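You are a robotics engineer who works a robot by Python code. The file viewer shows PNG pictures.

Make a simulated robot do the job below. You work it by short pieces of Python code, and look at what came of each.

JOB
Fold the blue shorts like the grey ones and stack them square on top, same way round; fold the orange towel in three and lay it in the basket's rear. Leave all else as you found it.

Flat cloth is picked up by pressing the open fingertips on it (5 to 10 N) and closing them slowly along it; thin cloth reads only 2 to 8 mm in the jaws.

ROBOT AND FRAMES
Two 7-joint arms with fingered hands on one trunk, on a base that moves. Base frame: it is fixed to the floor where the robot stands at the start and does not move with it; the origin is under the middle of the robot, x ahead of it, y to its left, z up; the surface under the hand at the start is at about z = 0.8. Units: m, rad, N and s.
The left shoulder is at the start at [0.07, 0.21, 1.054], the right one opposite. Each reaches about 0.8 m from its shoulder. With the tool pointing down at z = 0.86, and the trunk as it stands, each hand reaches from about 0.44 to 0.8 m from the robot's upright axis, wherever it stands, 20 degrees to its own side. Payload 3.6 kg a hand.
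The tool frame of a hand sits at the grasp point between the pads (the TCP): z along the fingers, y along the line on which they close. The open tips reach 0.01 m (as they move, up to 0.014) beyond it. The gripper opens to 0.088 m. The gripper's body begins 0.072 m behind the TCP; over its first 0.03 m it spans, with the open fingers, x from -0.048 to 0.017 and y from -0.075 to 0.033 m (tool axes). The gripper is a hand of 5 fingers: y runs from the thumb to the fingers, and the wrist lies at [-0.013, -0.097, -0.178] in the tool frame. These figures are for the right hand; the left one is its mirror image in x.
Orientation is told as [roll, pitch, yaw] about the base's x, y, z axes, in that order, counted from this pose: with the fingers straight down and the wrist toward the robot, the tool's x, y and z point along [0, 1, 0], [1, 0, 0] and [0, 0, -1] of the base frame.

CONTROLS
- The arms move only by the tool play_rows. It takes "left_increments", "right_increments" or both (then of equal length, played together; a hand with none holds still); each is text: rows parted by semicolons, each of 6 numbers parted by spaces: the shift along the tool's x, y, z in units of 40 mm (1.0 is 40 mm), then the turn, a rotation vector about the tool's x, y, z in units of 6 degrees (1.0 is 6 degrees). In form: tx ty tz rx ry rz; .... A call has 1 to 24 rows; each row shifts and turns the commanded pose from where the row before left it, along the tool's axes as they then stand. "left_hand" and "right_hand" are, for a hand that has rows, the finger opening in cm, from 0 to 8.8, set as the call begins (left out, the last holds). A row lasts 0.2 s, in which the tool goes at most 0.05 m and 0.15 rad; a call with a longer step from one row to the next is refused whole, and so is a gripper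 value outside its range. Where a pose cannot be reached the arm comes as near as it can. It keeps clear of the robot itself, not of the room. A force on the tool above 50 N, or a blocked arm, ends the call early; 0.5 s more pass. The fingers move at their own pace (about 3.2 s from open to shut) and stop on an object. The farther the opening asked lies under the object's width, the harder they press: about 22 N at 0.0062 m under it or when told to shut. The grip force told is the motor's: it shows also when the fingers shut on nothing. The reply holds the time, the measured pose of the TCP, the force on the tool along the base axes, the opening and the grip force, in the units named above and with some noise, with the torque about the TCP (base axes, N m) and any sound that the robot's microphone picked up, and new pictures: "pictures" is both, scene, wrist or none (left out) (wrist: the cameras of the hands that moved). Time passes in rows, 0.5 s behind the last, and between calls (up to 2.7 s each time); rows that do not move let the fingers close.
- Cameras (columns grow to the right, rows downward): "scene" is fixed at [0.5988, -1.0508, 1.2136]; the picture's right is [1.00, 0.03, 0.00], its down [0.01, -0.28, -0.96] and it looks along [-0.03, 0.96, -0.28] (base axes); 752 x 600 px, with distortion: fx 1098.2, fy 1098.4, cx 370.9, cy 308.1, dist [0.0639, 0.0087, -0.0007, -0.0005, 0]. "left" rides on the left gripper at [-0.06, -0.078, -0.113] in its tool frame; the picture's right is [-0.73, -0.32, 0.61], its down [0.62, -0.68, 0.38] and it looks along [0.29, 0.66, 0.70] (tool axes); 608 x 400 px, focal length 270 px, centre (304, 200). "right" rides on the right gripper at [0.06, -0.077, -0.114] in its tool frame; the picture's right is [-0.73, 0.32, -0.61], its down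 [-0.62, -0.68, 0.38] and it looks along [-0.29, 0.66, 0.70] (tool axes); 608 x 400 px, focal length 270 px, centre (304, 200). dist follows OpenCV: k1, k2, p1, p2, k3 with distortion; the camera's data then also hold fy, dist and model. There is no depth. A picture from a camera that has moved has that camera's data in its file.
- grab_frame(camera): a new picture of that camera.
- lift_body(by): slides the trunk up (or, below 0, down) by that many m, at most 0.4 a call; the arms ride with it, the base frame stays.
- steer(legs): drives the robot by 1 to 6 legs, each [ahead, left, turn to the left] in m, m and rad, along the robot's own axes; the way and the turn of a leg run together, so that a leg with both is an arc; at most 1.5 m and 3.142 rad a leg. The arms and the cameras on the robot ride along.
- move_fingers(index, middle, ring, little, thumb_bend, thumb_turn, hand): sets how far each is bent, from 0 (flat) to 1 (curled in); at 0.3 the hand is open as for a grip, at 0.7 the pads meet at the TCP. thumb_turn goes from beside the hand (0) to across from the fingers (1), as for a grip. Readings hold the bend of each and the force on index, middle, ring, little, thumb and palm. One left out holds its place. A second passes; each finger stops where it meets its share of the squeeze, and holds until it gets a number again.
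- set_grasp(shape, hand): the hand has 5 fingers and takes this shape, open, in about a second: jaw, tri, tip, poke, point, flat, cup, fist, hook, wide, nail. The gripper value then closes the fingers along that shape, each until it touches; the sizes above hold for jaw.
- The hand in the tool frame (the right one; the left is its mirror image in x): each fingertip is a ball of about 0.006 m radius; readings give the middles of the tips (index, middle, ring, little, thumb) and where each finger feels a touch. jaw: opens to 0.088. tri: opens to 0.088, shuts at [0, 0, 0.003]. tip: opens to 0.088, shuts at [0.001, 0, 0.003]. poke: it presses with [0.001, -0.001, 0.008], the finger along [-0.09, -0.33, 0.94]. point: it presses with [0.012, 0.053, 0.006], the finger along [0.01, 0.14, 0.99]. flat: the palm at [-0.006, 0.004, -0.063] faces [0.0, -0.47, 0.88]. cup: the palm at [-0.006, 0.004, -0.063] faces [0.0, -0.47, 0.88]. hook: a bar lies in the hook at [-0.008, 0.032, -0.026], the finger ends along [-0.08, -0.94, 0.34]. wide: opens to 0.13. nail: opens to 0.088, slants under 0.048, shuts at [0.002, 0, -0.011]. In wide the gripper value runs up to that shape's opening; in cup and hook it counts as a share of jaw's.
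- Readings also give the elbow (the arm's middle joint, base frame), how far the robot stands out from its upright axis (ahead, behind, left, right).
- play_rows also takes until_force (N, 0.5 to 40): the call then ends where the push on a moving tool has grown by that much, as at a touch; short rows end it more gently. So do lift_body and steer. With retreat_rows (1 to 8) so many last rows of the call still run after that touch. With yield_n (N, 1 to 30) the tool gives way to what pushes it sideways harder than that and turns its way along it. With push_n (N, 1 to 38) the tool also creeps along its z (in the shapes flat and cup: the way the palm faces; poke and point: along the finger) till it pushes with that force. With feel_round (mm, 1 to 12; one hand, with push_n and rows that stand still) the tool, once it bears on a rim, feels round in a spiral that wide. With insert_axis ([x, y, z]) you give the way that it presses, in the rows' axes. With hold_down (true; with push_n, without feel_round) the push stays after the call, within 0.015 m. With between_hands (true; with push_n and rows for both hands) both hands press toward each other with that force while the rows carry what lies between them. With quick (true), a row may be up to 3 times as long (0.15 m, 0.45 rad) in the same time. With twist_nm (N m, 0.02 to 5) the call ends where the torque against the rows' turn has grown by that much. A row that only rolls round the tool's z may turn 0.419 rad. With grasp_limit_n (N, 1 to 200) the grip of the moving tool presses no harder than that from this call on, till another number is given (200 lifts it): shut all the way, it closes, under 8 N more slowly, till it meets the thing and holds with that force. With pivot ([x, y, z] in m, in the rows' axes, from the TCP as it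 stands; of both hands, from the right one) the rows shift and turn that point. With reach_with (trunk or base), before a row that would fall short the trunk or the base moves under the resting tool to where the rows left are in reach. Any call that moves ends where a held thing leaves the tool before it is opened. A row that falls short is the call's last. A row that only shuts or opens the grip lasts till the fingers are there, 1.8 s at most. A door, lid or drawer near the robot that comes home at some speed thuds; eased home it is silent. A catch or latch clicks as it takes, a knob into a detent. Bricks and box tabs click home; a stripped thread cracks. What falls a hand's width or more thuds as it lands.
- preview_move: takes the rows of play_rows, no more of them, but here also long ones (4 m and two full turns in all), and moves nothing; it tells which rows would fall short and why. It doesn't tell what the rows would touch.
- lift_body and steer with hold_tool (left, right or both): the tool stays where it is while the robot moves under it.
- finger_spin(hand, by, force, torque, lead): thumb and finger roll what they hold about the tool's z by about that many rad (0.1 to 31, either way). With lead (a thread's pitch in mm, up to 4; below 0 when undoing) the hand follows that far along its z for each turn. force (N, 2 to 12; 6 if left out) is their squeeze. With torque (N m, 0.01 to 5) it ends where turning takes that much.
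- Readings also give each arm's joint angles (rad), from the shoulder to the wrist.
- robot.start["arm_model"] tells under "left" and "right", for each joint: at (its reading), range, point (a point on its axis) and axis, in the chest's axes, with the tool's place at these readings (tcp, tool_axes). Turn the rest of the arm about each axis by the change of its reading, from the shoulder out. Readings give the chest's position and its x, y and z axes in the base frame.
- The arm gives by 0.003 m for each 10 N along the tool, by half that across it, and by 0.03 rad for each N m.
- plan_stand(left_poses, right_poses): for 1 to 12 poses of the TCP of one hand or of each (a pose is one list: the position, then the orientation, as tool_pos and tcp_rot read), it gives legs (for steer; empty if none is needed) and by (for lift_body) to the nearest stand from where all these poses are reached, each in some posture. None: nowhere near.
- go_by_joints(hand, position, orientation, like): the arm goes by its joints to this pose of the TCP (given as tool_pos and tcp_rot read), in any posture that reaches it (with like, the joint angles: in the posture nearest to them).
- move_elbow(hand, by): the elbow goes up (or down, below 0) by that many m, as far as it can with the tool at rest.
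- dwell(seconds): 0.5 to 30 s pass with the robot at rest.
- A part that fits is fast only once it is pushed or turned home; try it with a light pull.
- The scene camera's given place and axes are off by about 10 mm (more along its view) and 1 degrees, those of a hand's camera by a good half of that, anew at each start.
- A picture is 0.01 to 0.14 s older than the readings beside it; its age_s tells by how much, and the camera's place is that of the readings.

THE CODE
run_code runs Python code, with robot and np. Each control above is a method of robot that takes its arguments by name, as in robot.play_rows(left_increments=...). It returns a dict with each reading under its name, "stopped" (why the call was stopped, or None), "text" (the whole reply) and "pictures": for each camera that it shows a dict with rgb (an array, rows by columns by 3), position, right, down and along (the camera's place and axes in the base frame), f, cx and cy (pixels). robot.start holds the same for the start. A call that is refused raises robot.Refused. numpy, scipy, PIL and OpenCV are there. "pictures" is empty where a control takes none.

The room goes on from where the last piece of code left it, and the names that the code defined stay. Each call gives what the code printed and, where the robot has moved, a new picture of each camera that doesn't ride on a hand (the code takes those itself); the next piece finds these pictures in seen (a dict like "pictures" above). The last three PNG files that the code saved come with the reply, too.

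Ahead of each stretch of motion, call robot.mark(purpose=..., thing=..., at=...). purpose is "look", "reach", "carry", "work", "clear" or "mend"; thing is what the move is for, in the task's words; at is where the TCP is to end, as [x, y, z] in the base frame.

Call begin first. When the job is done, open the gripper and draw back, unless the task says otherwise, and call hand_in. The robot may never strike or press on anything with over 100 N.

Request:
begin()

```text
The code runs in /workdir/runs/start0.
time_s: 0.0
left_tool_pos: [0.4371, 0.3631, 0.9202]
left_tcp_rot: [-0.002, 0.002, 0.0]
left_contact_force: [0.0, 0.0, 0.0]
left_ft_torque: [0.0, 0.0, 0.0]
left_grip_width: 0.0877
left_finger_force: 0.0
left_shape: jaw
left_bend: [0.3, 0.3, 0.3, 0.3, 0.3, 0.97]
left_finger forces: [0.1, 0.0, 0.0, 0.0, 0.0, 0.0]
left_fingertips: [[-0.0051, 0.0491, 0.0021], [0.0091, 0.0499, 0.0031], [0.0231, 0.0504, -0.0005], [0.0367, 0.0483, -0.0157], [0.0004, -0.05, 0.0014]]
left_joint angles: [-0.635, 1.513, 0.826, 2.222, 1.269, -1.223, 0.654]
left_elbow: [0.088, 0.518, 1.046]
right_tool_pos: [0.5612, -0.0872, 0.9304]
right_tcp_rot: [-0.002, 0.0, 0.002]
right_contact_force: [0.0, 0.0, 0.0]
right_ft_torque: [0.0, 0.0, 0.0]
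right_grip_width: 0.0877
right_finger_force: 0.0
right_shape: jaw
right_bend: [0.3, 0.3, 0.3, 0.3, 0.3, 0.97]
right_finger forces: [0.1, 0.0, 0.0, 0.0, 0.0, 0.0]
right_fingertips: [[0.0047, 0.0495, 0.0031], [-0.0098, 0.0501, 0.0023], [-0.0227, 0.0502, -0.0002], [-0.0361, 0.0475, -0.0155], [0.0001, -0.0497, 0.0013]]
right_joint angles: [1.979, 0.578, -1.906, 1.833, -1.908, 1.185, -1.787]
right_elbow: [0.323, -0.355, 1.153]
trunk travel left (down, up): [-0.59, 0.35]
robot x, y, heading: [-0.0017, -0.004, -0.002]
stands out: [0.62, 0.27, 0.58, 0.42]
chest position: [0.0025, 0.001, 1.054]
chest axes: [[1.0, 0.0, -0.0024], [0.0, 1.0, -0.001], [0.0024, 0.001, 1.0]]
at 0 s; pictures: scene
```

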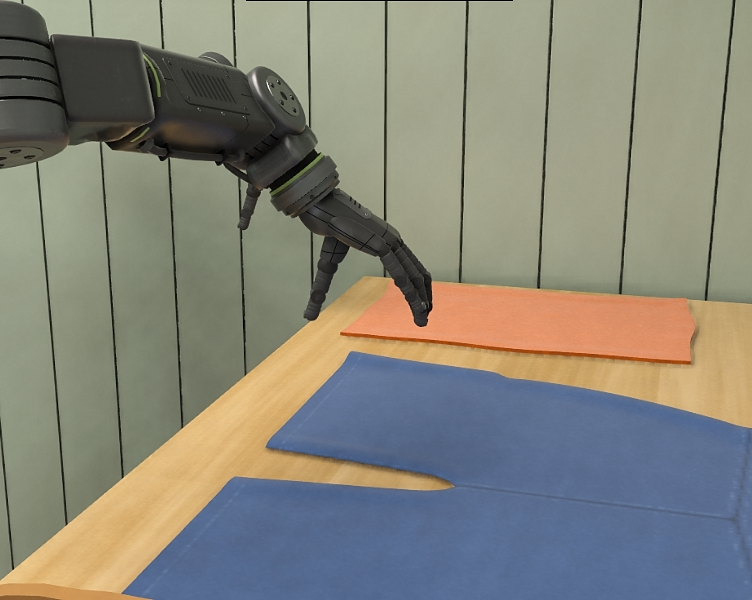

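```python
from PIL import Image
import json
print(robot.start.keys())
for c in ['left','right','scene']:
    r=robot.grab_frame(camera=c)
    p=r['pictures'][c]
    print(c,{k:(v if k!='rgb' else v.shape) for k,v in p.items()})
    Image.fromarray(p['rgb']).resize((p['rgb'].shape[1]*2,p['rgb'].shape[0]*2),Image.LANCZOS).save(f'{c}0.png')
    globals()['P0_'+c]=p
print(robot.start['arm_model'])
```

```text
dict_keys(['stopped', 'text', 'time_s', 'left_tool_pos', 'left_tcp_rot', 'left_contact_force', 'left_ft_torque', 'left_grip_width', 'left_finger_force', 'left_shape', 'left_bend', 'left_finger forces', 'left_fingertips', 'left_joint angles', 'left_elbow', 'right_tool_pos', 'right_tcp_rot', 'right_contact_force', 'right_ft_torque', 'right_grip_width', 'right_finger_force', 'right_shape', 'right_bend', 'right_finger forces', 'right_fingertips', 'right_joint angles', 'right_elbow', 'trunk travel left (down, up)', 'robot x, y, heading', 'stands out', 'chest position', 'chest axes', 'pictures', 'arm_model'])
left {'position': array([0.3597, 0.3036, 1.035 ]), 'right': array([-0.3253, -0.727 , -0.6047]), 'down': array([-0.6818,  0.6234, -0.3826]), 'along': array([ 0.6552,  0.2878, -0.6985]), 'f': 270.0, 'cx': 304.0, 'cy': 200.0, 'age_s': 0.123, 'rgb': (400, 608, 3)}
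right {'position': array([ 0.4838, -0.027 ,  1.044 ]), 'right': array([ 0.3241, -0.7247,  0.6081]), 'down': array([-0.6814, -0.6247, -0.3813]), 'along': array([ 0.6562, -0.2908, -0.6963]), 'f': 270.0, 'cx': 304.0, 'cy': 200.0, 'age_s': 0.105, 'rgb': (400, 608, 3)}
scene {'position': array([ 0.5988, -1.0508,  1.2136]), 'right': array([0.9994, 0.0342, 0.    ]), 'down': array([ 0.0095, -0.2788, -0.9603]), 'along': array([-0.0328,  0.9598, -0.2789]), 'f': 1098.2, 'cx': 370.9, 'cy': 308.1, 'fy': 1098.4, 'dist': array([ 0.0639,  0.0087, -0.0007, -0.0005,  0.    ]), 'model': 'radial', 'age_s': 0.129, 'rgb': (600, 752, 3)}
{'left': {'at': [-0.63495, 1.5139, 0.82537, 2.2225, 1.26885, -1.22295, 0.6545], 'range': [[-1.15192, 2.96706], [-0.40143, 2.56563], [-2.56563, 2.56563], [0.03491, 2.51327], [-2.86234, 2.86234], [-1.41372, 1.41372], [-3.00197, 3.00197]], 'point': [[0.0675, 0.1413, 0.0004], [0.0675, 0.2093, 0.0005], [0.0644, 0.3012, -0.0036], [0.0857, 0.5168, -0.0077], [0.1768, 0.4873, 0.0113], [0.3353, 0.3739, 0.0467], [0.3685, 0.3739, 0.0029]], 'axis': [[0.0, -1.0, -0.001], [0.8065, 0.0006, -0.5912], [0.0336, -0.9984, 0.0449], [0.1923, -0.0376, -0.9806], [-0.8002, 0.5725, -0.1789], [-0.4852, -0.7932, -0.3679], [-0.6042, 0.0, 0.7969]], 'slides': [False, False, False, False, False, False, False], 'tcp': [0.4327, 0.3613, -0.1308], 'tool_axes': [[0.0002, 1.0, 0.0002], [1.0, -0.0002, 0.0029], [0.0029, 0.0002, -1.0]]}, 'right': {'at': [1.97903, 0.57805, -1.90642, 1.83225, -1.90782, 1.18508, -1.78774], 'range': [[-1.15192, 2.96706], [-0.40143, 2.56563], [-2.56563, 2.56563], [0.03491, 2.51327], [-2.86234, 2.86234], [-1.41372, 1.41372], [-3.00197, 3.00197]], 'point': [[0.0675, -0.1434, 0.0002], [0.0675, -0.2113, 0.0001], [0.1382, -0.2616, 0.0308], [0.3207, -0.356, 0.0997], [0.3827, -0.281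, 0.0918], [0.4591, -0.1018, 0.0565], [0.4924, -0.1017, 0.0127]], 'axis': [[0.0, -1.0, -0.001], [0.3992, 0.0009, -0.9169], [0.7679, -0.5467, 0.3338], [-0.2119, 0.275, 0.9378], [0.3855, 0.9053, -0.1783], [-0.7775, 0.2146, -0.5912], [0.6055, 0.001, -0.7959]], 'slides': [False, False, False, False, False, False, False], 'tcp': [0.5568, -0.089, -0.1209], 'tool_axes': [[-0.0012, 1.0, 0.0004], [1.0, 0.0012, 0.0046], [0.0046, 0.0004, -1.0]]}}
at 0 s; pictures: left0.png, right0.png, scene0.png
```

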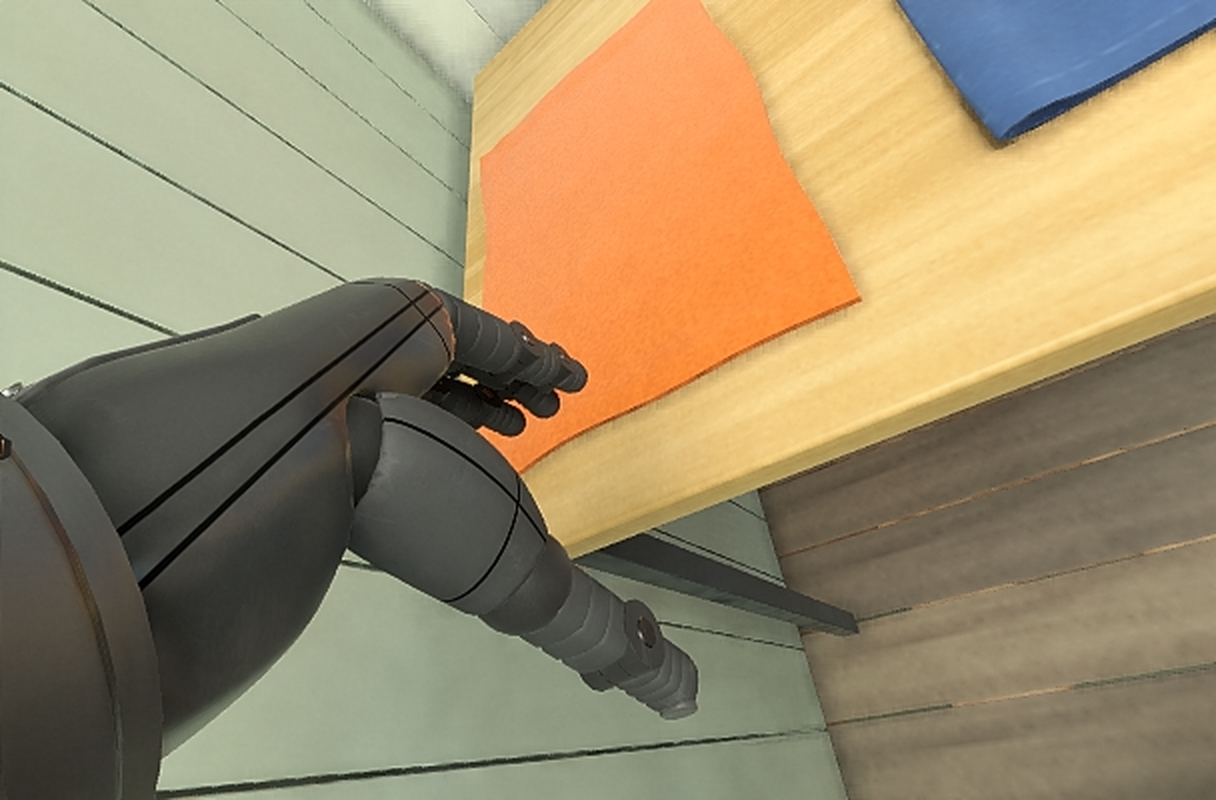

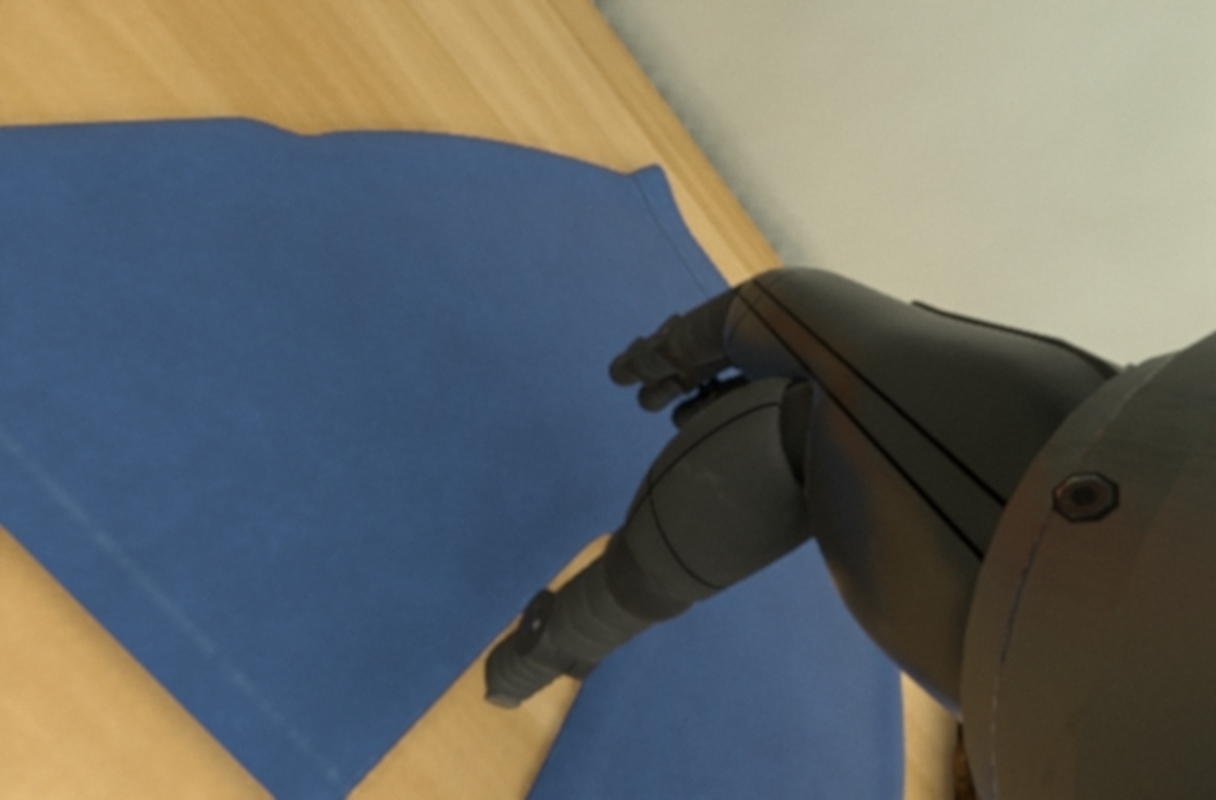

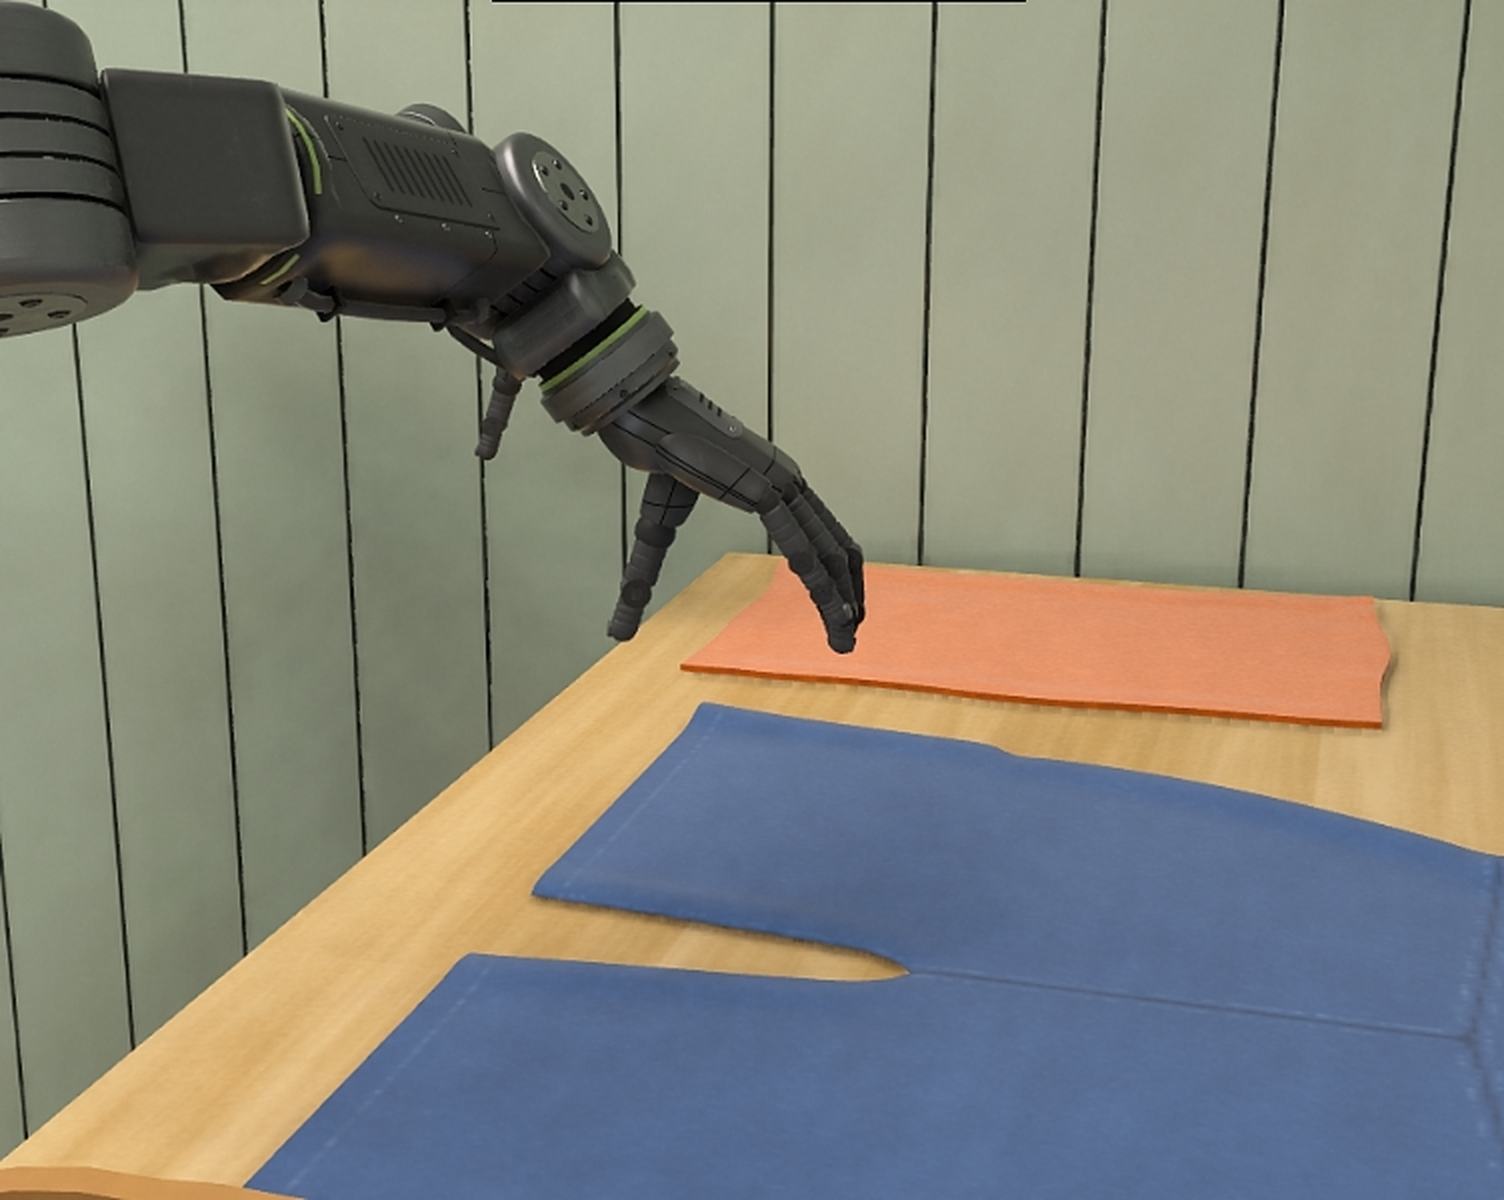

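```python
import cv2
from PIL import ImageDraw
from scipy.spatial.transform import Rotation as Rot
def proj(p,X):
    X=np.asarray(X,float); d=X-np.asarray(p['position'])
    x=d@p['right']; y=d@p['down']; z=d@p['along']
    z=np.where(z<1e-3,np.nan,z)
    a=x/z;b=y/z
    if 'dist' in p and p['dist'] is not None:
        k1,k2,p1,p2,k3=p['dist']; r2=a*a+b*b
        rad=1+k1*r2+k2*r2**2+k3*r2**3
        a,b=a*rad+2*p1*a*b+p2*(r2+2*a*a), b*rad+p1*(r2+2*b*b)+2*p2*a*b
    return np.stack([p['f']*a+p['cx'],p.get('fy',p['f'])*b+p['cy']],-1)
def ray(p,u,v):
    a=(u-p['cx'])/p['f']; b=(v-p['cy'])/p.get('fy',p['f'])
    if 'dist' in p and p['dist'] is not None:
        K=np.array([[p['f'],0,p['cx']],[0,p.get('fy',p['f']),p['cy']],[0,0,1]])
        a,b=cv2.undistortPoints(np.array([[[u,v]]],float),K,np.array(p['dist'],float))[0,0]
    d=a*np.asarray(p['right'])+b*np.asarray(p['down'])+np.asarray(p['along'])
    return d/np.linalg.norm(d)
def bp(p,u,v,z=0.8):
    d=ray(p,u,v); o=np.asarray(p['position']); return o+d*(z-o[2])/d[2]
def ortho(p,z=0.8,xr=(0.3,1.2),yr=(-0.9,0.8),s=800,grid=0.1):
    # picture: up = +x, left = +y
    H=int((xr[1]-xr[0])*s); W=int((yr[1]-yr[0])*s)
    xs=xr[1]-(np.arange(H)+.5)/s; ys=yr[1]-(np.arange(W)+.5)/s
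    X=np.stack(list(np.meshgrid(xs,ys,indexing='ij'))+[np.full((H,W),z)],-1)
    uv=np.nan_to_num(proj(p,X),nan=-1e4).clip(-1e4,1e4).astype(np.float32)
    im=cv2.remap(p['rgb'],uv[...,0],uv[...,1],cv2.INTER_CUBIC)
    im=Image.fromarray(im); d=ImageDraw.Draw(im,'RGBA')
    if grid:
        for x in np.arange(np.ceil(xr[0]/grid-1e-6)*grid,xr[1]+1e-6,grid):
            r=(xr[1]-x)*s; d.line([(0,r),(W,r)],fill=(255,255,255,70)); d.text((2,r-11),f'{x:.2f}',fill=(255,255,0))
        for y in np.arange(np.ceil(yr[0]/grid-1e-6)*grid,yr[1]+1e-6,grid):
            c=(yr[1]-y)*s; d.line([(c,0),(c,H)],fill=(255,255,255,70)); d.text((c+2,2),f'{y:.2f}',fill=(255,255,0))
    return im
for c in ['left','right','scene']:
    ortho(globals()['P0_'+c]).save(f'o_{c}.png')
```

```text
at 0 s; pictures: o_left.png, o_right.png, o_scene.png
```

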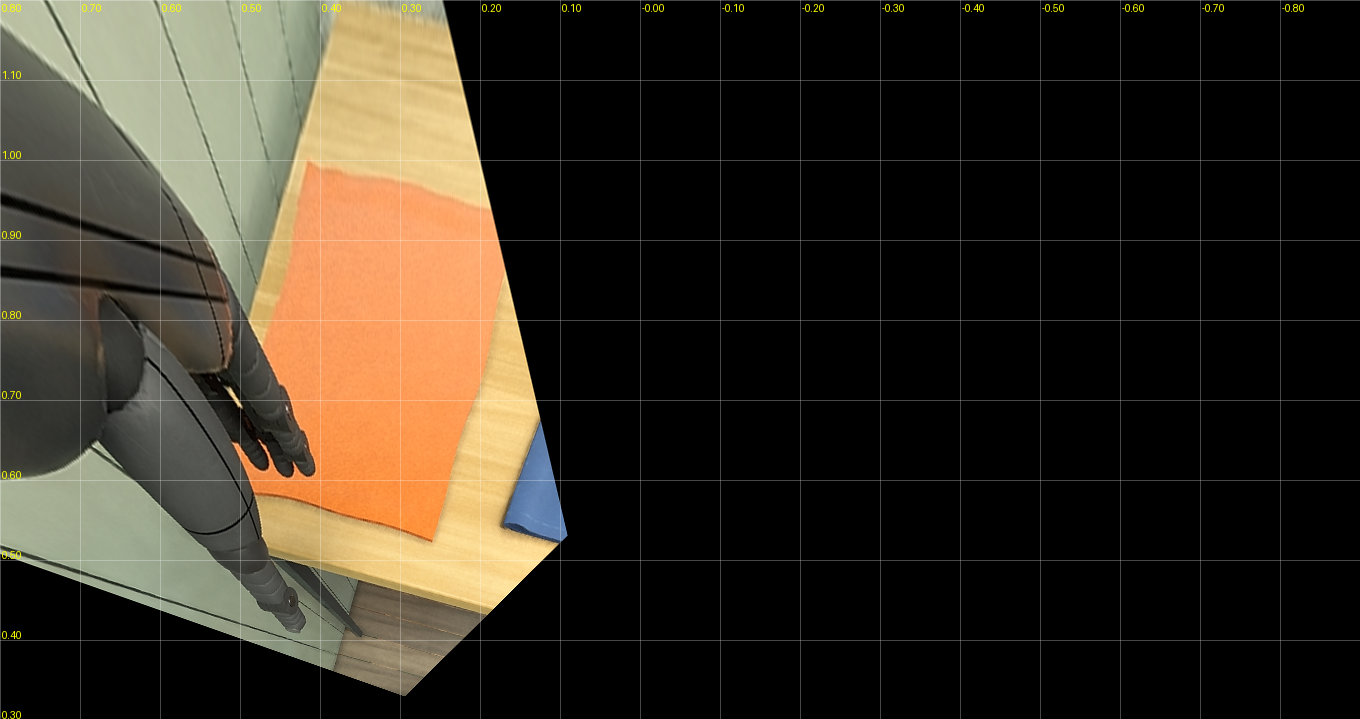

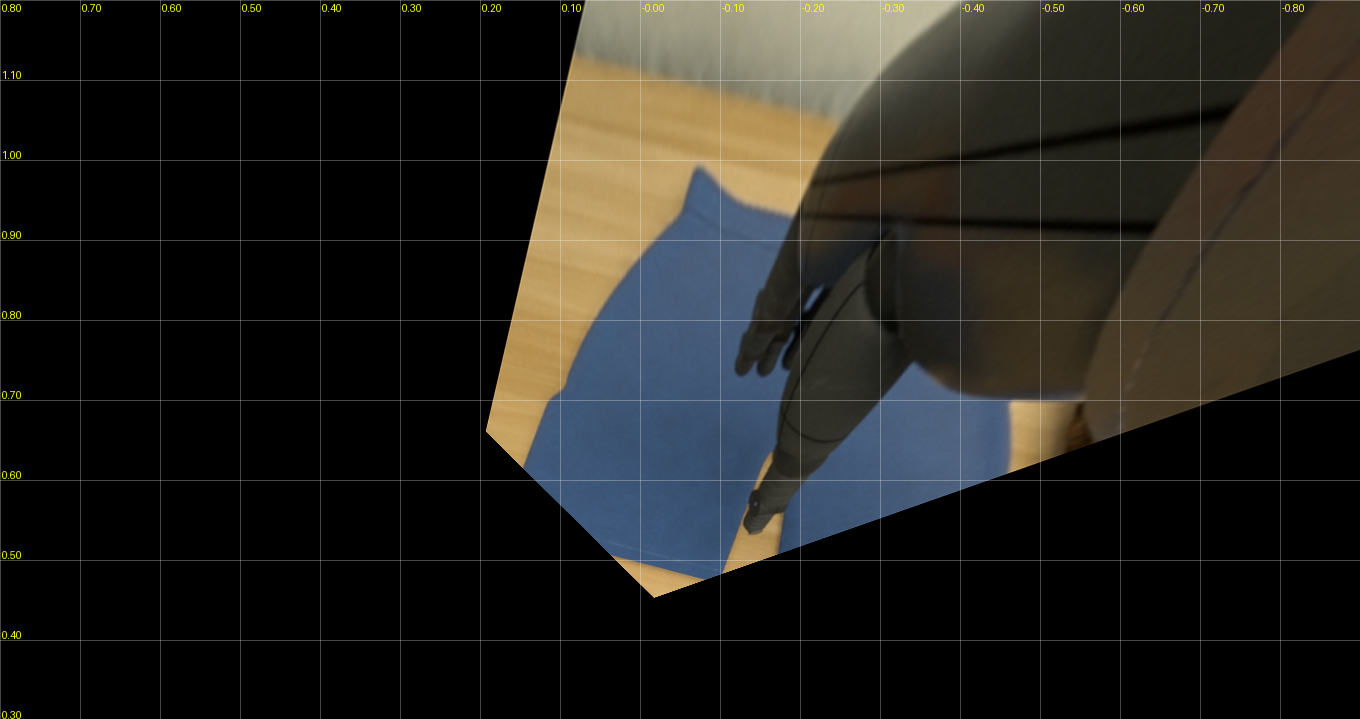

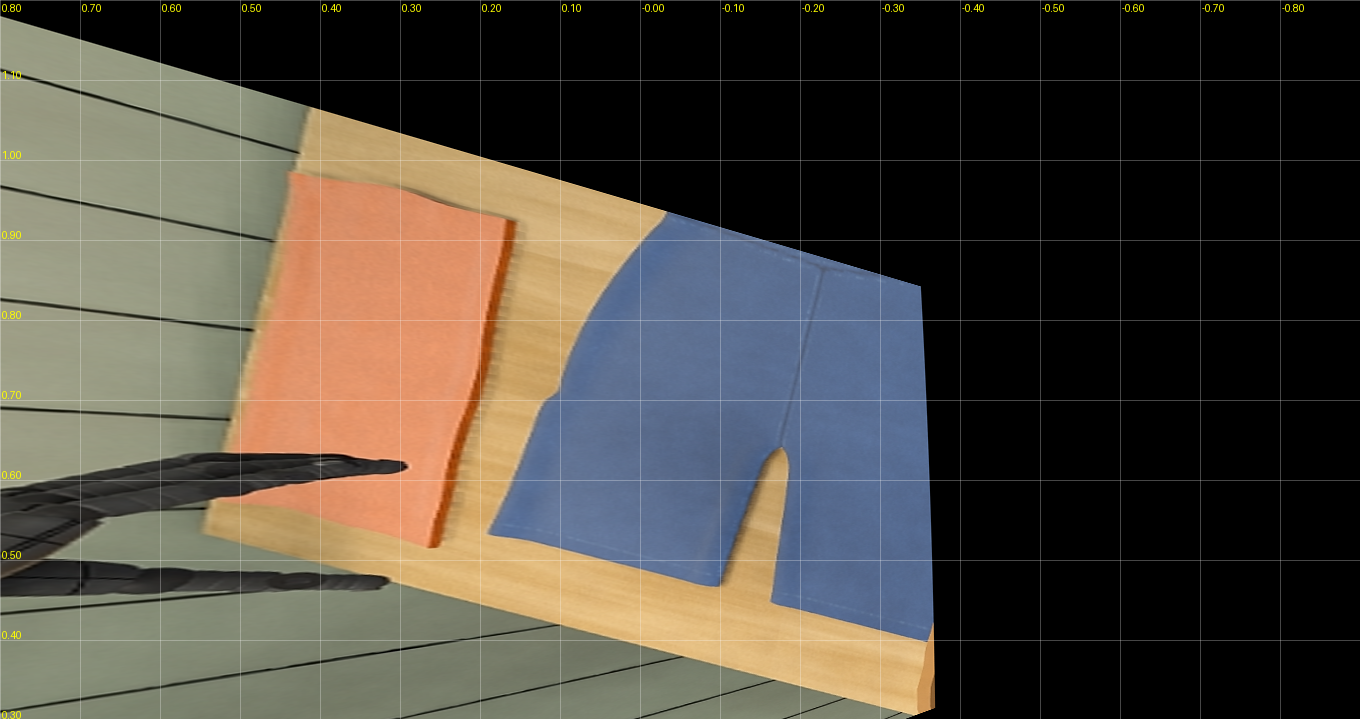

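```python
R0=np.array([[0,1,0],[1,0,0],[0,0,-1.]]).T
def rpy2R(rpy): return Rot.from_euler('xyz',rpy).as_matrix()@R0
def R2rpy(R): return Rot.from_matrix(R@R0.T).as_euler('xyz')
S={'r':robot.start}
def upd(r):
    S['r']=r; return r
def pose(h):
    r=S['r']; return np.array(r[h+'_tool_pos'],float),rpy2R(r[h+'_tcp_rot'])
def rows_from(p0,Ra,poses):
    out=[];p=np.array(p0,float);R=Ra
    for q,Rq in poses:
        t=R.T@(np.array(q)-p)/0.04
        w=Rot.from_matrix(R.T@Rq).as_rotvec()/np.radians(6)
        out.append(np.r_[t,w]); p=np.array(q,float);R=Rq
    return np.array(out)
def txt(rows): return '; '.join(' '.join(f'{v:.4f}' for v in r) for r in rows)
def slerp(Ra,Rb,s): return Ra@Rot.from_rotvec(Rot.from_matrix(Ra.T@Rb).as_rotvec()*s).as_matrix()
def line(p0,Ra,p1,Rb,n=None,step=0.035,astep=0.11,ease=True):
    p0=np.array(p0,float);p1=np.array(p1,float)
    ang=np.linalg.norm(Rot.from_matrix(Ra.T@Rb).as_rotvec())
    if n is None: n=max(1,int(np.ceil(max(np.linalg.norm(p1-p0)/step,ang/astep))))
    s=np.arange(1,n+1)/n
    if ease and n>3: s=0.5*s+0.5*(0.5-0.5*np.cos(np.pi*s))
    return [(p0+(p1-p0)*k,slerp(Ra,Rb,k)) for k in s]
def show(r,hands=('left','right')):
    print('t',r.get('time_s'),'stopped',r['stopped'],'base',r.get('robot x, y, heading'),'chest',r.get('chest position'),'out',r.get('stands out'))
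    for h in hands:
        print(' ',h,r[h+'_tool_pos'],r[h+'_tcp_rot'],'F',r[h+'_contact_force'],'w',r[h+'_grip_width'],'gf',r[h+'_finger_force'],'elb',r[h+'_elbow'],'q',r[h+'_joint angles'])
def save(p,name,k=2):
    Image.fromarray(p['rgb']).resize((int(p['rgb'].shape[1]*k),int(p['rgb'].shape[0]*k)),Image.LANCZOS).save(name)
# left wall from floor line
for uv in [(760/2,490/2),(845/2,795/2)]:
    print('wall',bp(P0_left,*uv,z=0))
print('leg',bp(P0_left,855/2,625/2,z=0))
p,R=pose('right')
for tgt,rp in [([0.50,-0.40,1.10],[0,-0.35,-1.0]),([0.48,-0.42,1.12],[0,-0.2,-0.9])]:
    rows=rows_from(p,R,line(p,R,tgt,rpy2R(rp)))
    r=robot.preview_move(right_increments=txt(rows)); print(len(rows),r['text'])
```

```text
wall [0.85917614 0.51122963 0.        ]
wall [0.37110497 0.65704333 0.        ]
leg [0.56252159 0.4997553  0.        ]
11 right hand would fall short: row 9, 10, 11 (row 9: joint 3, 6 at its end (1 is at the shoulder); short by 0.028 m and 0.087 rad; another posture of the arm reaches the last pose; with reach_with the robot looks for a place from which the rows are in reach)
right fingertips at the last pose, as now bent (base frame): [[0.528, -0.438, 1.115], [0.517, -0.446, 1.114], [0.505, -0.453, 1.117], [0.49, -0.454, 1.132], [0.474, -0.362, 1.082]]
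12 right hand would fall short: row 10, 11, 12 (row 10: joint 3, 6 at its end (1 is at the shoulder); short by 0.027 m and 0.07 rad; another posture of the arm reaches the last pose; with reach_with the robot looks for a place from which the rows are in reach)
right fingertips at the last pose, as now bent (base frame): [[0.513, -0.456, 1.128], [0.503, -0.466, 1.127], [0.491, -0.474, 1.13], [0.478, -0.478, 1.145], [0.448, -0.383, 1.109]]
at 0 s; pictures: scene
```

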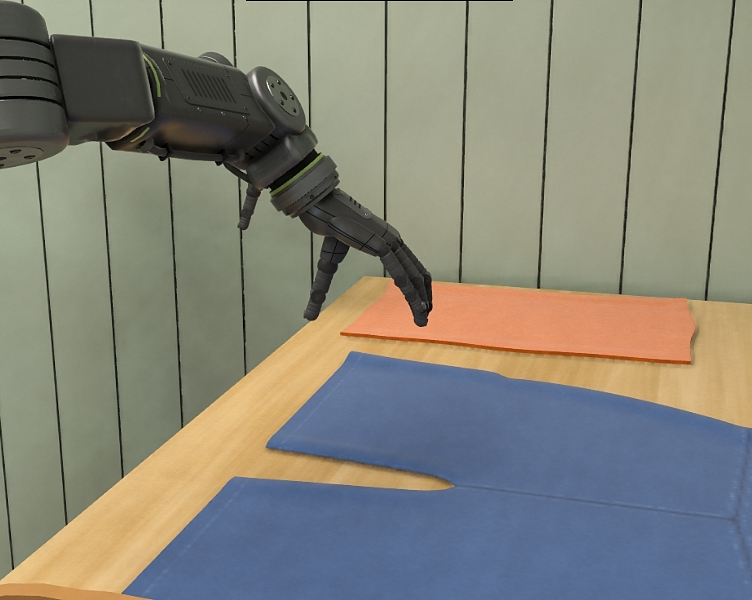

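```python
from scipy.optimize import least_squares
AM=robot.start['arm_model']
def fk(h,q,allpts=False):
    m=AM[h]; R=np.eye(3); t=np.zeros(3); pts=[]
    for i in range(7):
        a=np.array(m['axis'][i]);a=a/np.linalg.norm(a); c=np.array(m['point'][i])
        pts.append(R@c+t)
        Ri=Rot.from_rotvec(a*(q[i]-m['at'][i])).as_matrix()
        t=R@(c-Ri@c)+t; R=R@Ri
    p=R@np.array(m['tcp'])+t; Rt=R@np.array(m['tool_axes']).T
    return (p,Rt,np.array(pts)) if allpts else (p,Rt)
def Rz(a): return Rot.from_euler('z',a).as_matrix()
def ik(h,p,R,chest,head,q0,wq=0.003,margin=0.03):
    C=Rz(head); pl=C.T@(np.array(p)-chest); Rl=C.T@R
    rg=np.array(AM[h]['range']); lo=rg[:,0]+margin; hi=rg[:,1]-margin
    q0=np.clip(q0,lo+1e-4,hi-1e-4)
    def f(q):
        a,B=fk(h,q); return np.r_[a-pl,0.2*Rot.from_matrix(B@Rl.T).as_rotvec(),wq*(q-q0)]
    s=least_squares(f,q0,bounds=(lo,hi),max_nfev=60)
    e=f(s.x); pts=fk(h,s.x,True)[2]
    return s.x,np.linalg.norm(e[:3]),np.linalg.norm(e[3:6])/0.2,(C@pts.T).T+chest
TH=np.radians(-14.1)
def T2B(v):
    v=np.array(v,float); return (Rz(TH)@v.T).T
def B2T(v):
    v=np.array(v,float); return (Rz(-TH)@v.T).T
np.set_printoptions(precision=3,suppress=True,linewidth=160)
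qR=np.array(robot.start['right_joint angles']); qL=np.array(robot.start['left_joint angles'])
for dz in [0,0.1,0.2]:
  for head in [0,TH]:
    for tgt,rp in [([0.50,-0.40,1.10],[0,-0.35,-1.0]),([0.42,-0.42,1.10],[0,-0.2,-0.8]),([0.42,-0.45,1.08],[0,-0.3,-0.7])]:
        q,e,ea,pts=ik('right',tgt,rpy2R(rp),np.array([0,0,1.054+dz]),head,qR)
        print(dz,round(head,2),tgt,q,round(e,3),round(ea,3),pts[3])
# outlines in table frame from the scene camera
for n,uv in dict(hemL_out=(702,703),hemL_in=(532,893),crotch=(910,972),hemR_in=(468,955),seam_top=(1470,1038),tw_nr=(681,668),tw_fr=(1382,724),tw_fl=(1374,598),tab_corner=(728,554),tab_e=(20,1143)).items():
    print(n,B2T(bp(P0_scene,uv[0]/2,uv[1]/2,0.805)))
```

```text
0 0 [0.5, -0.4, 1.1] [ 2.785  0.947 -2.536  1.85  -1.898  1.384 -1.586] 0.03 0.198 [ 0.157 -0.451  1.226]
0 0 [0.42, -0.42, 1.1] [ 2.937  1.19  -2.536  1.922 -1.81   1.384 -1.918] 0.069 0.195 [ 0.117 -0.49   1.176]
0 0 [0.42, -0.45, 1.08] [ 0.452  1.966 -0.055  2.19  -1.932  1.384 -1.86 ] 0.0 0.002 [ 0.042 -0.495  1.171]
0 -0.25 [0.5, -0.4, 1.1] [ 2.57   0.527 -2.396  1.712 -1.783  1.384 -1.44 ] 0.0 0.0 [ 0.142 -0.395  1.274]
0 -0.25 [0.42, -0.42, 1.1] [ 2.741  0.881 -2.365  1.952 -1.727  1.384 -1.723] 0.0 0.0 [ 0.057 -0.463  1.24 ]
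0 -0.25 [0.42, -0.45, 1.08] [ 2.596  1.103 -2.218  2.042 -1.978  1.384 -1.824] 0.0 0.0 [ 0.044 -0.501  1.181]
0.1 0 [0.5, -0.4, 1.1] [ 2.587  1.055 -2.536  1.982 -2.094  1.384 -1.396] 0.027 0.181 [ 0.175 -0.47   1.282]
0.1 0 [0.42, -0.42, 1.1] [ 2.776  1.442 -2.536  2.117 -2.088  1.384 -1.813] 0.058 0.194 [ 0.11  -0.513  1.198]
0.1 0 [0.42, -0.45, 1.08] [ 0.794  1.793 -0.621  2.338 -2.258  1.384 -1.738] 0.0 0.004 [ 0.048 -0.514  1.206]
0.1 -0.25 [0.5, -0.4, 1.1] [ 2.389  0.578 -2.406  1.855 -1.989  1.384 -1.201] 0.0 0.0 [ 0.17  -0.416  1.335]
0.1 -0.25 [0.42, -0.42, 1.1] [ 2.499  1.003 -2.327  2.126 -2.002  1.384 -1.526] 0.0 0.0 [ 0.075 -0.492  1.289]
0.1 -0.25 [0.42, -0.45, 1.08] [ 2.213  1.229 -2.064  2.181 -2.272  1.384 -1.688] 0.0 0.0 [ 0.052 -0.52   1.219]
0.2 0 [0.5, -0.4, 1.1] [ 2.326  1.09  -2.536  2.045 -2.312  1.384 -1.171] 0.018 0.142 [ 0.198 -0.476  1.344]
0.2 0 [0.42, -0.42, 1.1] [ 0.017  1.828 -0.139  2.363 -2.337  1.384 -1.378] 0.001 0.004 [ 0.095 -0.509  1.328]
0.2 0 [0.42, -0.45, 1.08] [ 1.847  1.722 -1.955  2.36  -2.619  1.364 -1.664] 0.0 0.0 [ 0.052 -0.519  1.238]
0.2 -0.25 [0.5, -0.4, 1.1] [ 2.16   0.578 -2.426  1.888 -2.192  1.384 -0.996] 0.0 0.0 [ 0.204 -0.426  1.385]
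0.2 -0.25 [0.42, -0.42, 1.1] [ 2.145  1.071 -2.241  2.187 -2.303  1.384 -1.371] 0.0 0.0 [ 0.096 -0.509  1.33 ]
0.2 -0.25 [0.42, -0.45, 1.08] [ 1.901  1.244 -2.064  2.201 -2.563  1.304 -1.509] 0.0 0.0 [ 0.062 -0.525  1.281]
hemL_out [0.476 0.297 0.805]
hemL_in [0.481 0.009 0.805]
crotch [ 0.668 -0.026  0.805]
hemR_in [ 0.479 -0.062  0.805]
seam_top [ 0.894 -0.021  0.805]
tw_nr [0.443 0.358 0.805]
tw_fr [0.858 0.368 0.805]
tw_fl [0.85  0.641 0.805]
tab_corner [0.392 0.634 0.805]
tab_e [ 0.386 -0.253  0.805]
at 0 s; pictures: none, as the robot has not moved
```

```python
maskR=Image.new('L',(608,400),255); ImageDraw.Draw(maskR).polygon([(300,180),(335,152),(385,130),(460,147),(560,180),(608,160),(608,400),(478,400),(478,360),(425,315),(400,275),(330,315),(250,358),(238,330),(300,270),(330,215)],fill=0)
maskR=np.array(maskR)>0; maskL=maskR[:,::-1]
def cam(h,p,R):
    if h=='right': o=[0.06,-0.077,-0.114];r=[-0.73,0.32,-0.61];d=[-0.62,-0.68,0.38];a=[-0.29,0.66,0.70]
    else: o=[-0.06,-0.078,-0.113];r=[-0.73,-0.32,0.61];d=[0.62,-0.68,0.38];a=[0.29,0.66,0.70]
    return dict(position=p+R@o,right=R@r,down=R@d,along=R@a,f=270,cx=304,cy=200)
def vis(h,p,R,X):
    uv=np.nan_to_num(proj(cam(h,np.array(p),R),X),nan=-1); ok=(uv[:,0]>=0)&(uv[:,0]<607)&(uv[:,1]>=0)&(uv[:,1]<399)
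    m=(maskR if h=='right' else maskL); ok[ok]=m[uv[ok,1].astype(int),uv[ok,0].astype(int)]
    return ok
X=T2B([[x,y,0.82] for x in np.linspace(0.42,1.0,10) for y in np.linspace(-0.25,-0.85,10)])
rng=np.random.default_rng(0); c=[]
for i in range(6000):
    p=np.array([rng.uniform(.3,.62),rng.uniform(-.62,-.2),rng.uniform(1.04,1.2)]); rp=[rng.uniform(-.7,.7),rng.uniform(-.7,.2),rng.uniform(-1.3,0)]
    c.append((vis('right',p,rpy2R(rp),X).mean(),p,rp))
c.sort(key=lambda t:-t[0]); k=0
for v,p,rp in c[:400]:
    q,e,ea,pts=ik('right',p,rpy2R(rp),np.array([0,0,1.054]),0,qR,margin=0.08)
    if e<0.002 and ea<0.01 and np.abs(q-qR).max()<1.0:
        print(v,p,np.array(rp),q,np.abs(q-qR).max()); k+=1
        if k>12:break
```

```text
at 0 s; pictures: none, as the robot has not moved
```

```python
print([round(t[0],2) for t in c[:2000:200]])
for head,dz in [(0,0),(TH,0),(TH,0.1)]:
  k=0; print('head',head,dz)
  for v,p,rp in c[:1500:2]:
    q,e,ea,pts=ik('right',p,rpy2R(rp),np.array([0,0,1.054+dz]),head,qR,margin=0.06)
    if e<0.002 and ea<0.01 and np.abs(q-qR).max()<1.1:
        print(v,p,np.array(rp),q,round(np.abs(q-qR).max(),2)); k+=1
        if k>4:break
```

```text
[np.float64(1.0), np.float64(0.89), np.float64(0.83), np.float64(0.8), np.float64(0.76), np.float64(0.73), np.float64(0.71), np.float64(0.69), np.float64(0.67), np.float64(0.65)]
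head 0 0
0.7 [ 0.447 -0.272  1.042] [ 0.591  0.176 -1.106] [ 2.907  1.113 -2.502  2.323 -1.692  1.354 -0.753] 1.03
head -0.24609142453120045 0
0.9 [ 0.386 -0.277  1.071] [-0.518 -0.249 -0.699] [ 2.893  0.075 -2.505  2.039 -1.297  1.354 -1.584] 0.91
0.87 [ 0.429 -0.353  1.162] [-0.55  -0.142 -0.354] [ 2.85   0.461 -2.426  1.805 -1.494  1.354 -2.255] 0.87
0.87 [ 0.487 -0.44   1.157] [-0.631  0.051 -0.331] [ 2.597  0.446 -2.449  1.354 -1.468  1.354 -2.711] 0.92
0.86 [ 0.403 -0.275  1.075] [-0.116 -0.453 -1.   ] [ 2.899  0.089 -2.489  2.098 -1.418  1.354 -1.066] 0.92
0.83 [ 0.498 -0.339  1.102] [-0.673 -0.172 -0.396] [ 2.598  0.25  -2.446  1.649 -1.62   1.354 -2.111] 0.62
head -0.24609142453120045 0.1
0.99 [ 0.355 -0.282  1.145] [-0.655 -0.188 -0.326] [ 2.877  0.295 -2.397  2.324 -1.571  1.354 -1.671] 0.9
0.98 [ 0.345 -0.314  1.108] [-0.697 -0.186 -0.364] [ 2.818  0.289 -2.504  2.403 -1.687  1.354 -1.549] 0.84
0.95 [ 0.354 -0.277  1.174] [-0.622 -0.129 -0.246] [ 2.907  0.409 -2.337  2.279 -1.517  1.354 -1.873] 0.93
0.94 [ 0.395 -0.295  1.164] [-0.555 -0.094 -0.551] [ 2.815  0.237 -2.475  2.013 -1.366  1.354 -1.81 ] 0.84
0.93 [ 0.525 -0.358  1.169] [-0.599 -0.007 -0.518] [ 2.448  0.201 -2.491  1.372 -1.437  1.354 -2.255] 0.58
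at 0 s; pictures: none, as the robot has not moved
```

```python
def reach_ok(h,p,R,chest,head,seeds,margin=0.05):
    for q0 in seeds:
        q,e,ea,pts=ik(h,p,R,chest,head,q0,wq=0.001,margin=margin)
        if e<0.002 and ea<0.01: return q,pts
    return None
for dz in [0,0.1,0.2]:
  for yaw in [-0.8,0,0.8,1.57]:
    s=''
    for x in np.arange(0.25,0.86,0.05):
        s+='#' if reach_ok('right',[x,-0.2,0.805],rpy2R([0,0,yaw]),np.array([0,0,1.054+dz]),0,[qR]) else '.'
    print(dz,yaw,s)
for x in [0.85,0.9,0.95,1.0,1.05]:
    P=T2B([x,-0.2,0.81])
    try:
        r=robot.plan_stand(right_poses=[[*map(float,P),0,0,float(TH)]]); print(x,r['text'])
    except Exception as e: print(x,e)
```

```text
0 -0.8 ...#######...
0 0 ....#######..
0 0.8 ...##........
0 1.57 .............
0.1 -0.8 ....######...
0.1 0 ...#######...
0.1 0.8 .#####.......
0.1 1.57 .............
0.2 -0.8 ...######....
0.2 0 .....#####...
0.2 0.8 #######......
0.2 1.57 .............
0.85 legs: [[0.15, -0.075, 0.0]]
by: 0.0
0.9 legs: [[0.225, 0.0, 0.0]]
by: 0.0
0.95 legs: [[0.3, 0.0, 0.0]]
by: 0.0
1.0 legs: [[0.3, -0.075, 0.0]]
by: 0.0
1.05 legs: [[0.375, -0.075, 0.0]]
by: 0.0
at 0 s; pictures: scene
```

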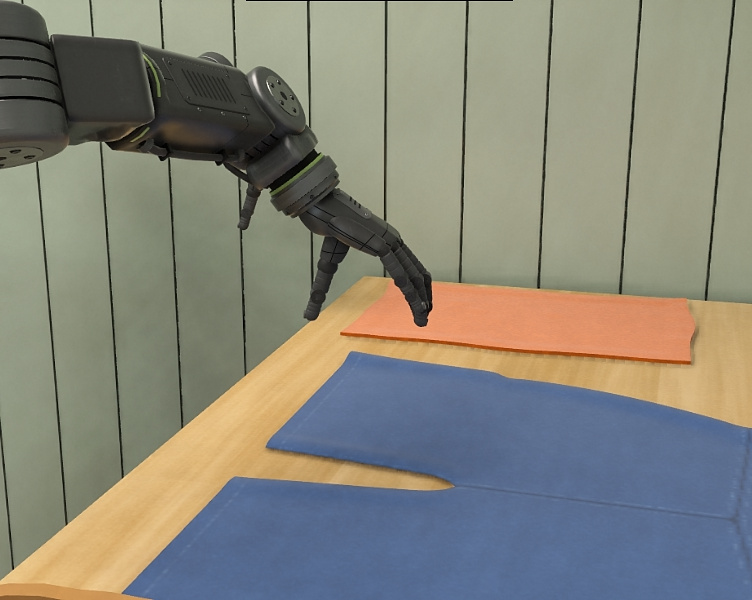

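```python
robot.mark(purpose="look",thing="grey shorts and basket",at=[0.49,-0.35,1.13])
r=upd(robot.lift_body(by=0.1)); show(r)
r=upd(robot.steer(legs=[[0,0,float(TH)+0.002]])); show(r)
P1_left=robot.grab_frame(camera='left')['pictures']['left']
P1_right=robot.grab_frame(camera='right')['pictures']['right']
P1_scene=r['pictures']['scene']
p,R=pose('right')
rows=rows_from(p,R,line(p,R,[0.49,-0.35,1.13],rpy2R([-0.55,-0.1,-0.5])))
pv=robot.preview_move(right_increments=txt(rows)); print(pv['text'])
save(P1_left,'a.png');save(P1_right,'b.png')
```

```text
t 1.8 stopped None base [-0.0017, -0.004, -0.002] chest [0.0029, 0.0011, 1.1534] out [0.63, 0.27, 0.58, 0.42]
  left [0.4375, 0.3633, 1.0196] [-0.004, 0.003, 0.0] F [-0.2, 0.3, -0.1] w 0.0877 gf 0.1 elb [0.088, 0.518, 1.145] q [-0.637, 1.515, 0.827, 2.22, 1.272, -1.223, 0.653]
  right [0.5617, -0.0873, 1.0296] [-0.002, 0.002, 0.002] F [0.5, 0.4, -0.8] w 0.0877 gf 0.0 elb [0.323, -0.354, 1.253] q [1.981, 0.576, -1.911, 1.831, -1.904, 1.183, -1.789]
t 3.1 stopped None base [-0.0011, -0.0031, -0.24] chest [0.003, 0.001, 1.1533] out [0.62, 0.27, 0.59, 0.42]
  left [0.5123, 0.2471, 1.0203] [-0.003, 0.004, -0.244] F [0.5, 0.5, -0.1] w 0.0877 gf 0.0 elb [0.211, 0.481, 1.145] q [-0.635, 1.515, 0.829, 2.22, 1.272, -1.225, 0.653]
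  right [0.5238, -0.22, 1.0305] [-0.004, 0.002, -0.243] F [0.3, 0.5, -0.5] w 0.0877 gf 0.1 elb [0.228, -0.422, 1.254] q [1.983, 0.576, -1.909, 1.831, -1.904, 1.183, -1.789]
every row is in reach
right fingertips at the last pose, as now bent (base frame): [[0.533, -0.372, 1.131], [0.527, -0.383, 1.137], [0.522, -0.392, 1.147], [0.517, -0.392, 1.167], [0.445, -0.328, 1.124]]
at 3 s; pictures: scene, a.png, b.png
```

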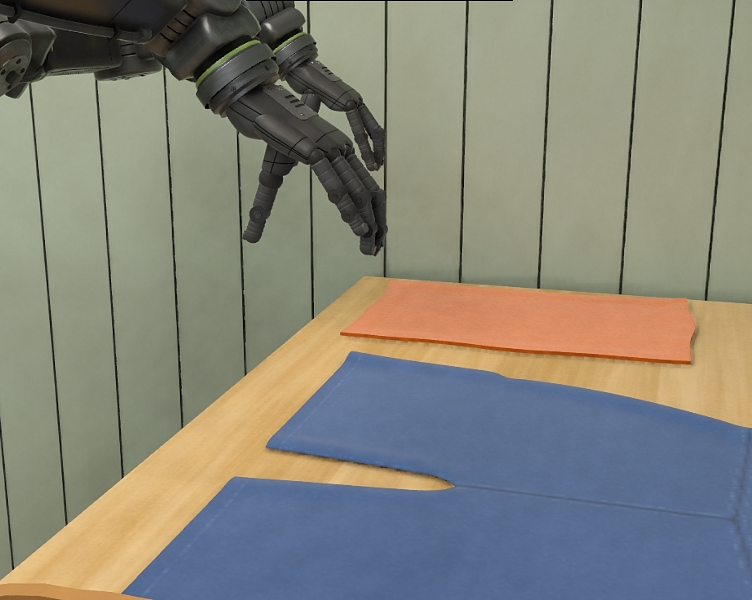

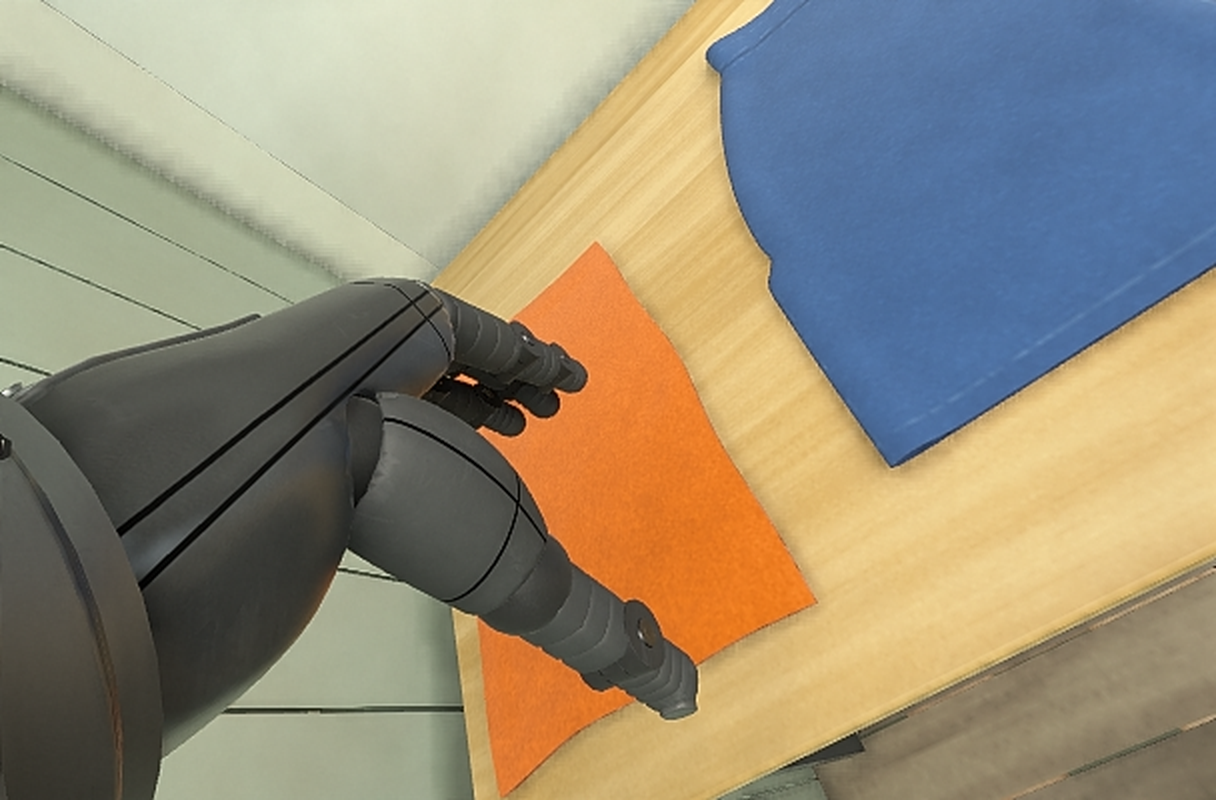

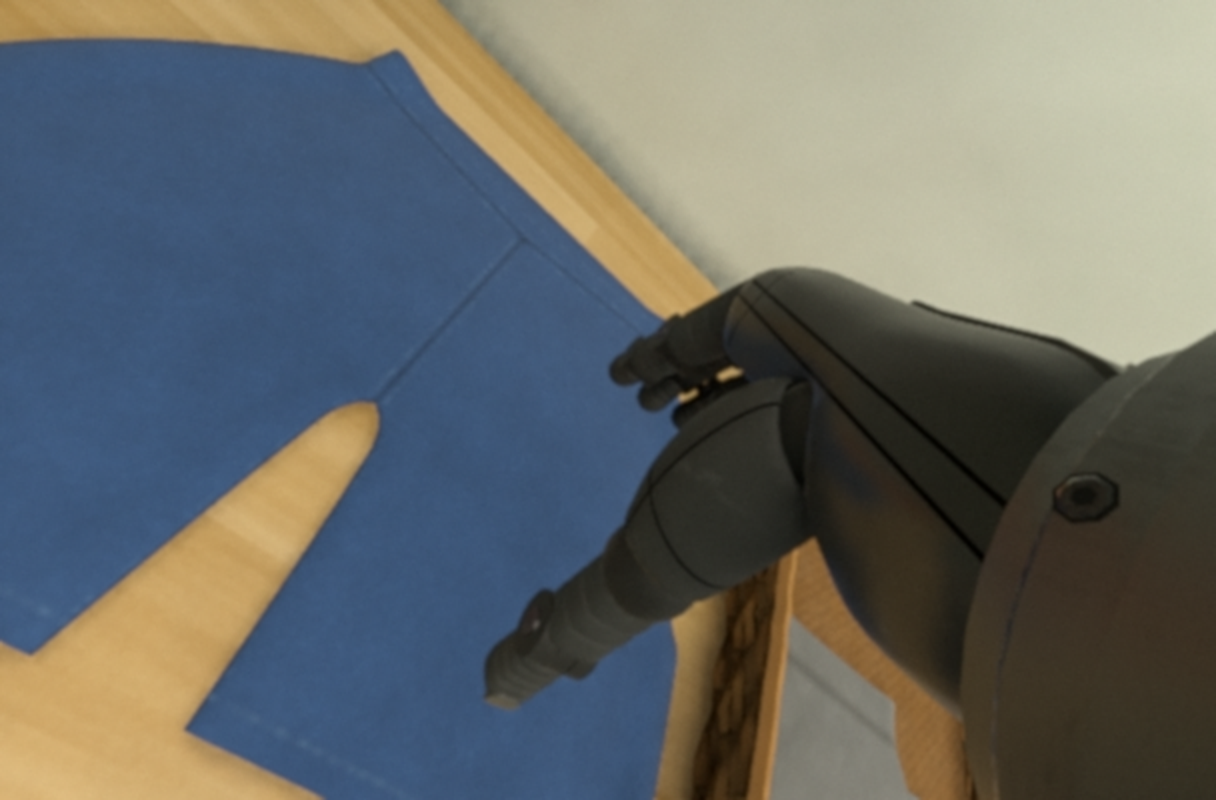

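```python
r=upd(robot.play_rows(right_increments=txt(rows),pictures='wrist')); show(r)
P2_right=robot.grab_frame(camera='right')['pictures']['right']
save(P2_right,'a.png')
def orthoT(p,z=0.8,xr=(0.3,1.15),yr=(-0.9,0.75),s=800,grid=0.1):
    q=dict(p)
    for k in ['position','right','down','along']: q[k]=B2T(p[k])
    return ortho(q,z,xr,yr,s,grid)
orthoT(P2_right,0.81,xr=(0.25,1.15),yr=(-1.0,0.1),s=1100).save('b.png')
```

```text
t 5.6 stopped None base [-0.0011, -0.0032, -0.24] chest [0.0027, 0.0005, 1.1533] out [0.62, 0.27, 0.58, 0.37]
  left [0.5121, 0.2468, 1.0205] [-0.003, 0.004, -0.244] F [0.3, 0.2, -0.6] w 0.0877 gf 0.2 elb [0.211, 0.481, 1.145] q [-0.635, 1.517, 0.829, 2.22, 1.274, -1.223, 0.653]
  right [0.4881, -0.3514, 1.1299] [-0.546, -0.098, -0.499] F [-0.6, 0.0, -0.7] w 0.0877 gf 0.0 elb [0.182, -0.357, 1.376] q [2.503, 0.365, -2.436, 1.752, -1.653, 1.353, -1.932]
at 6 s; pictures: scene, a.png, b.png
```

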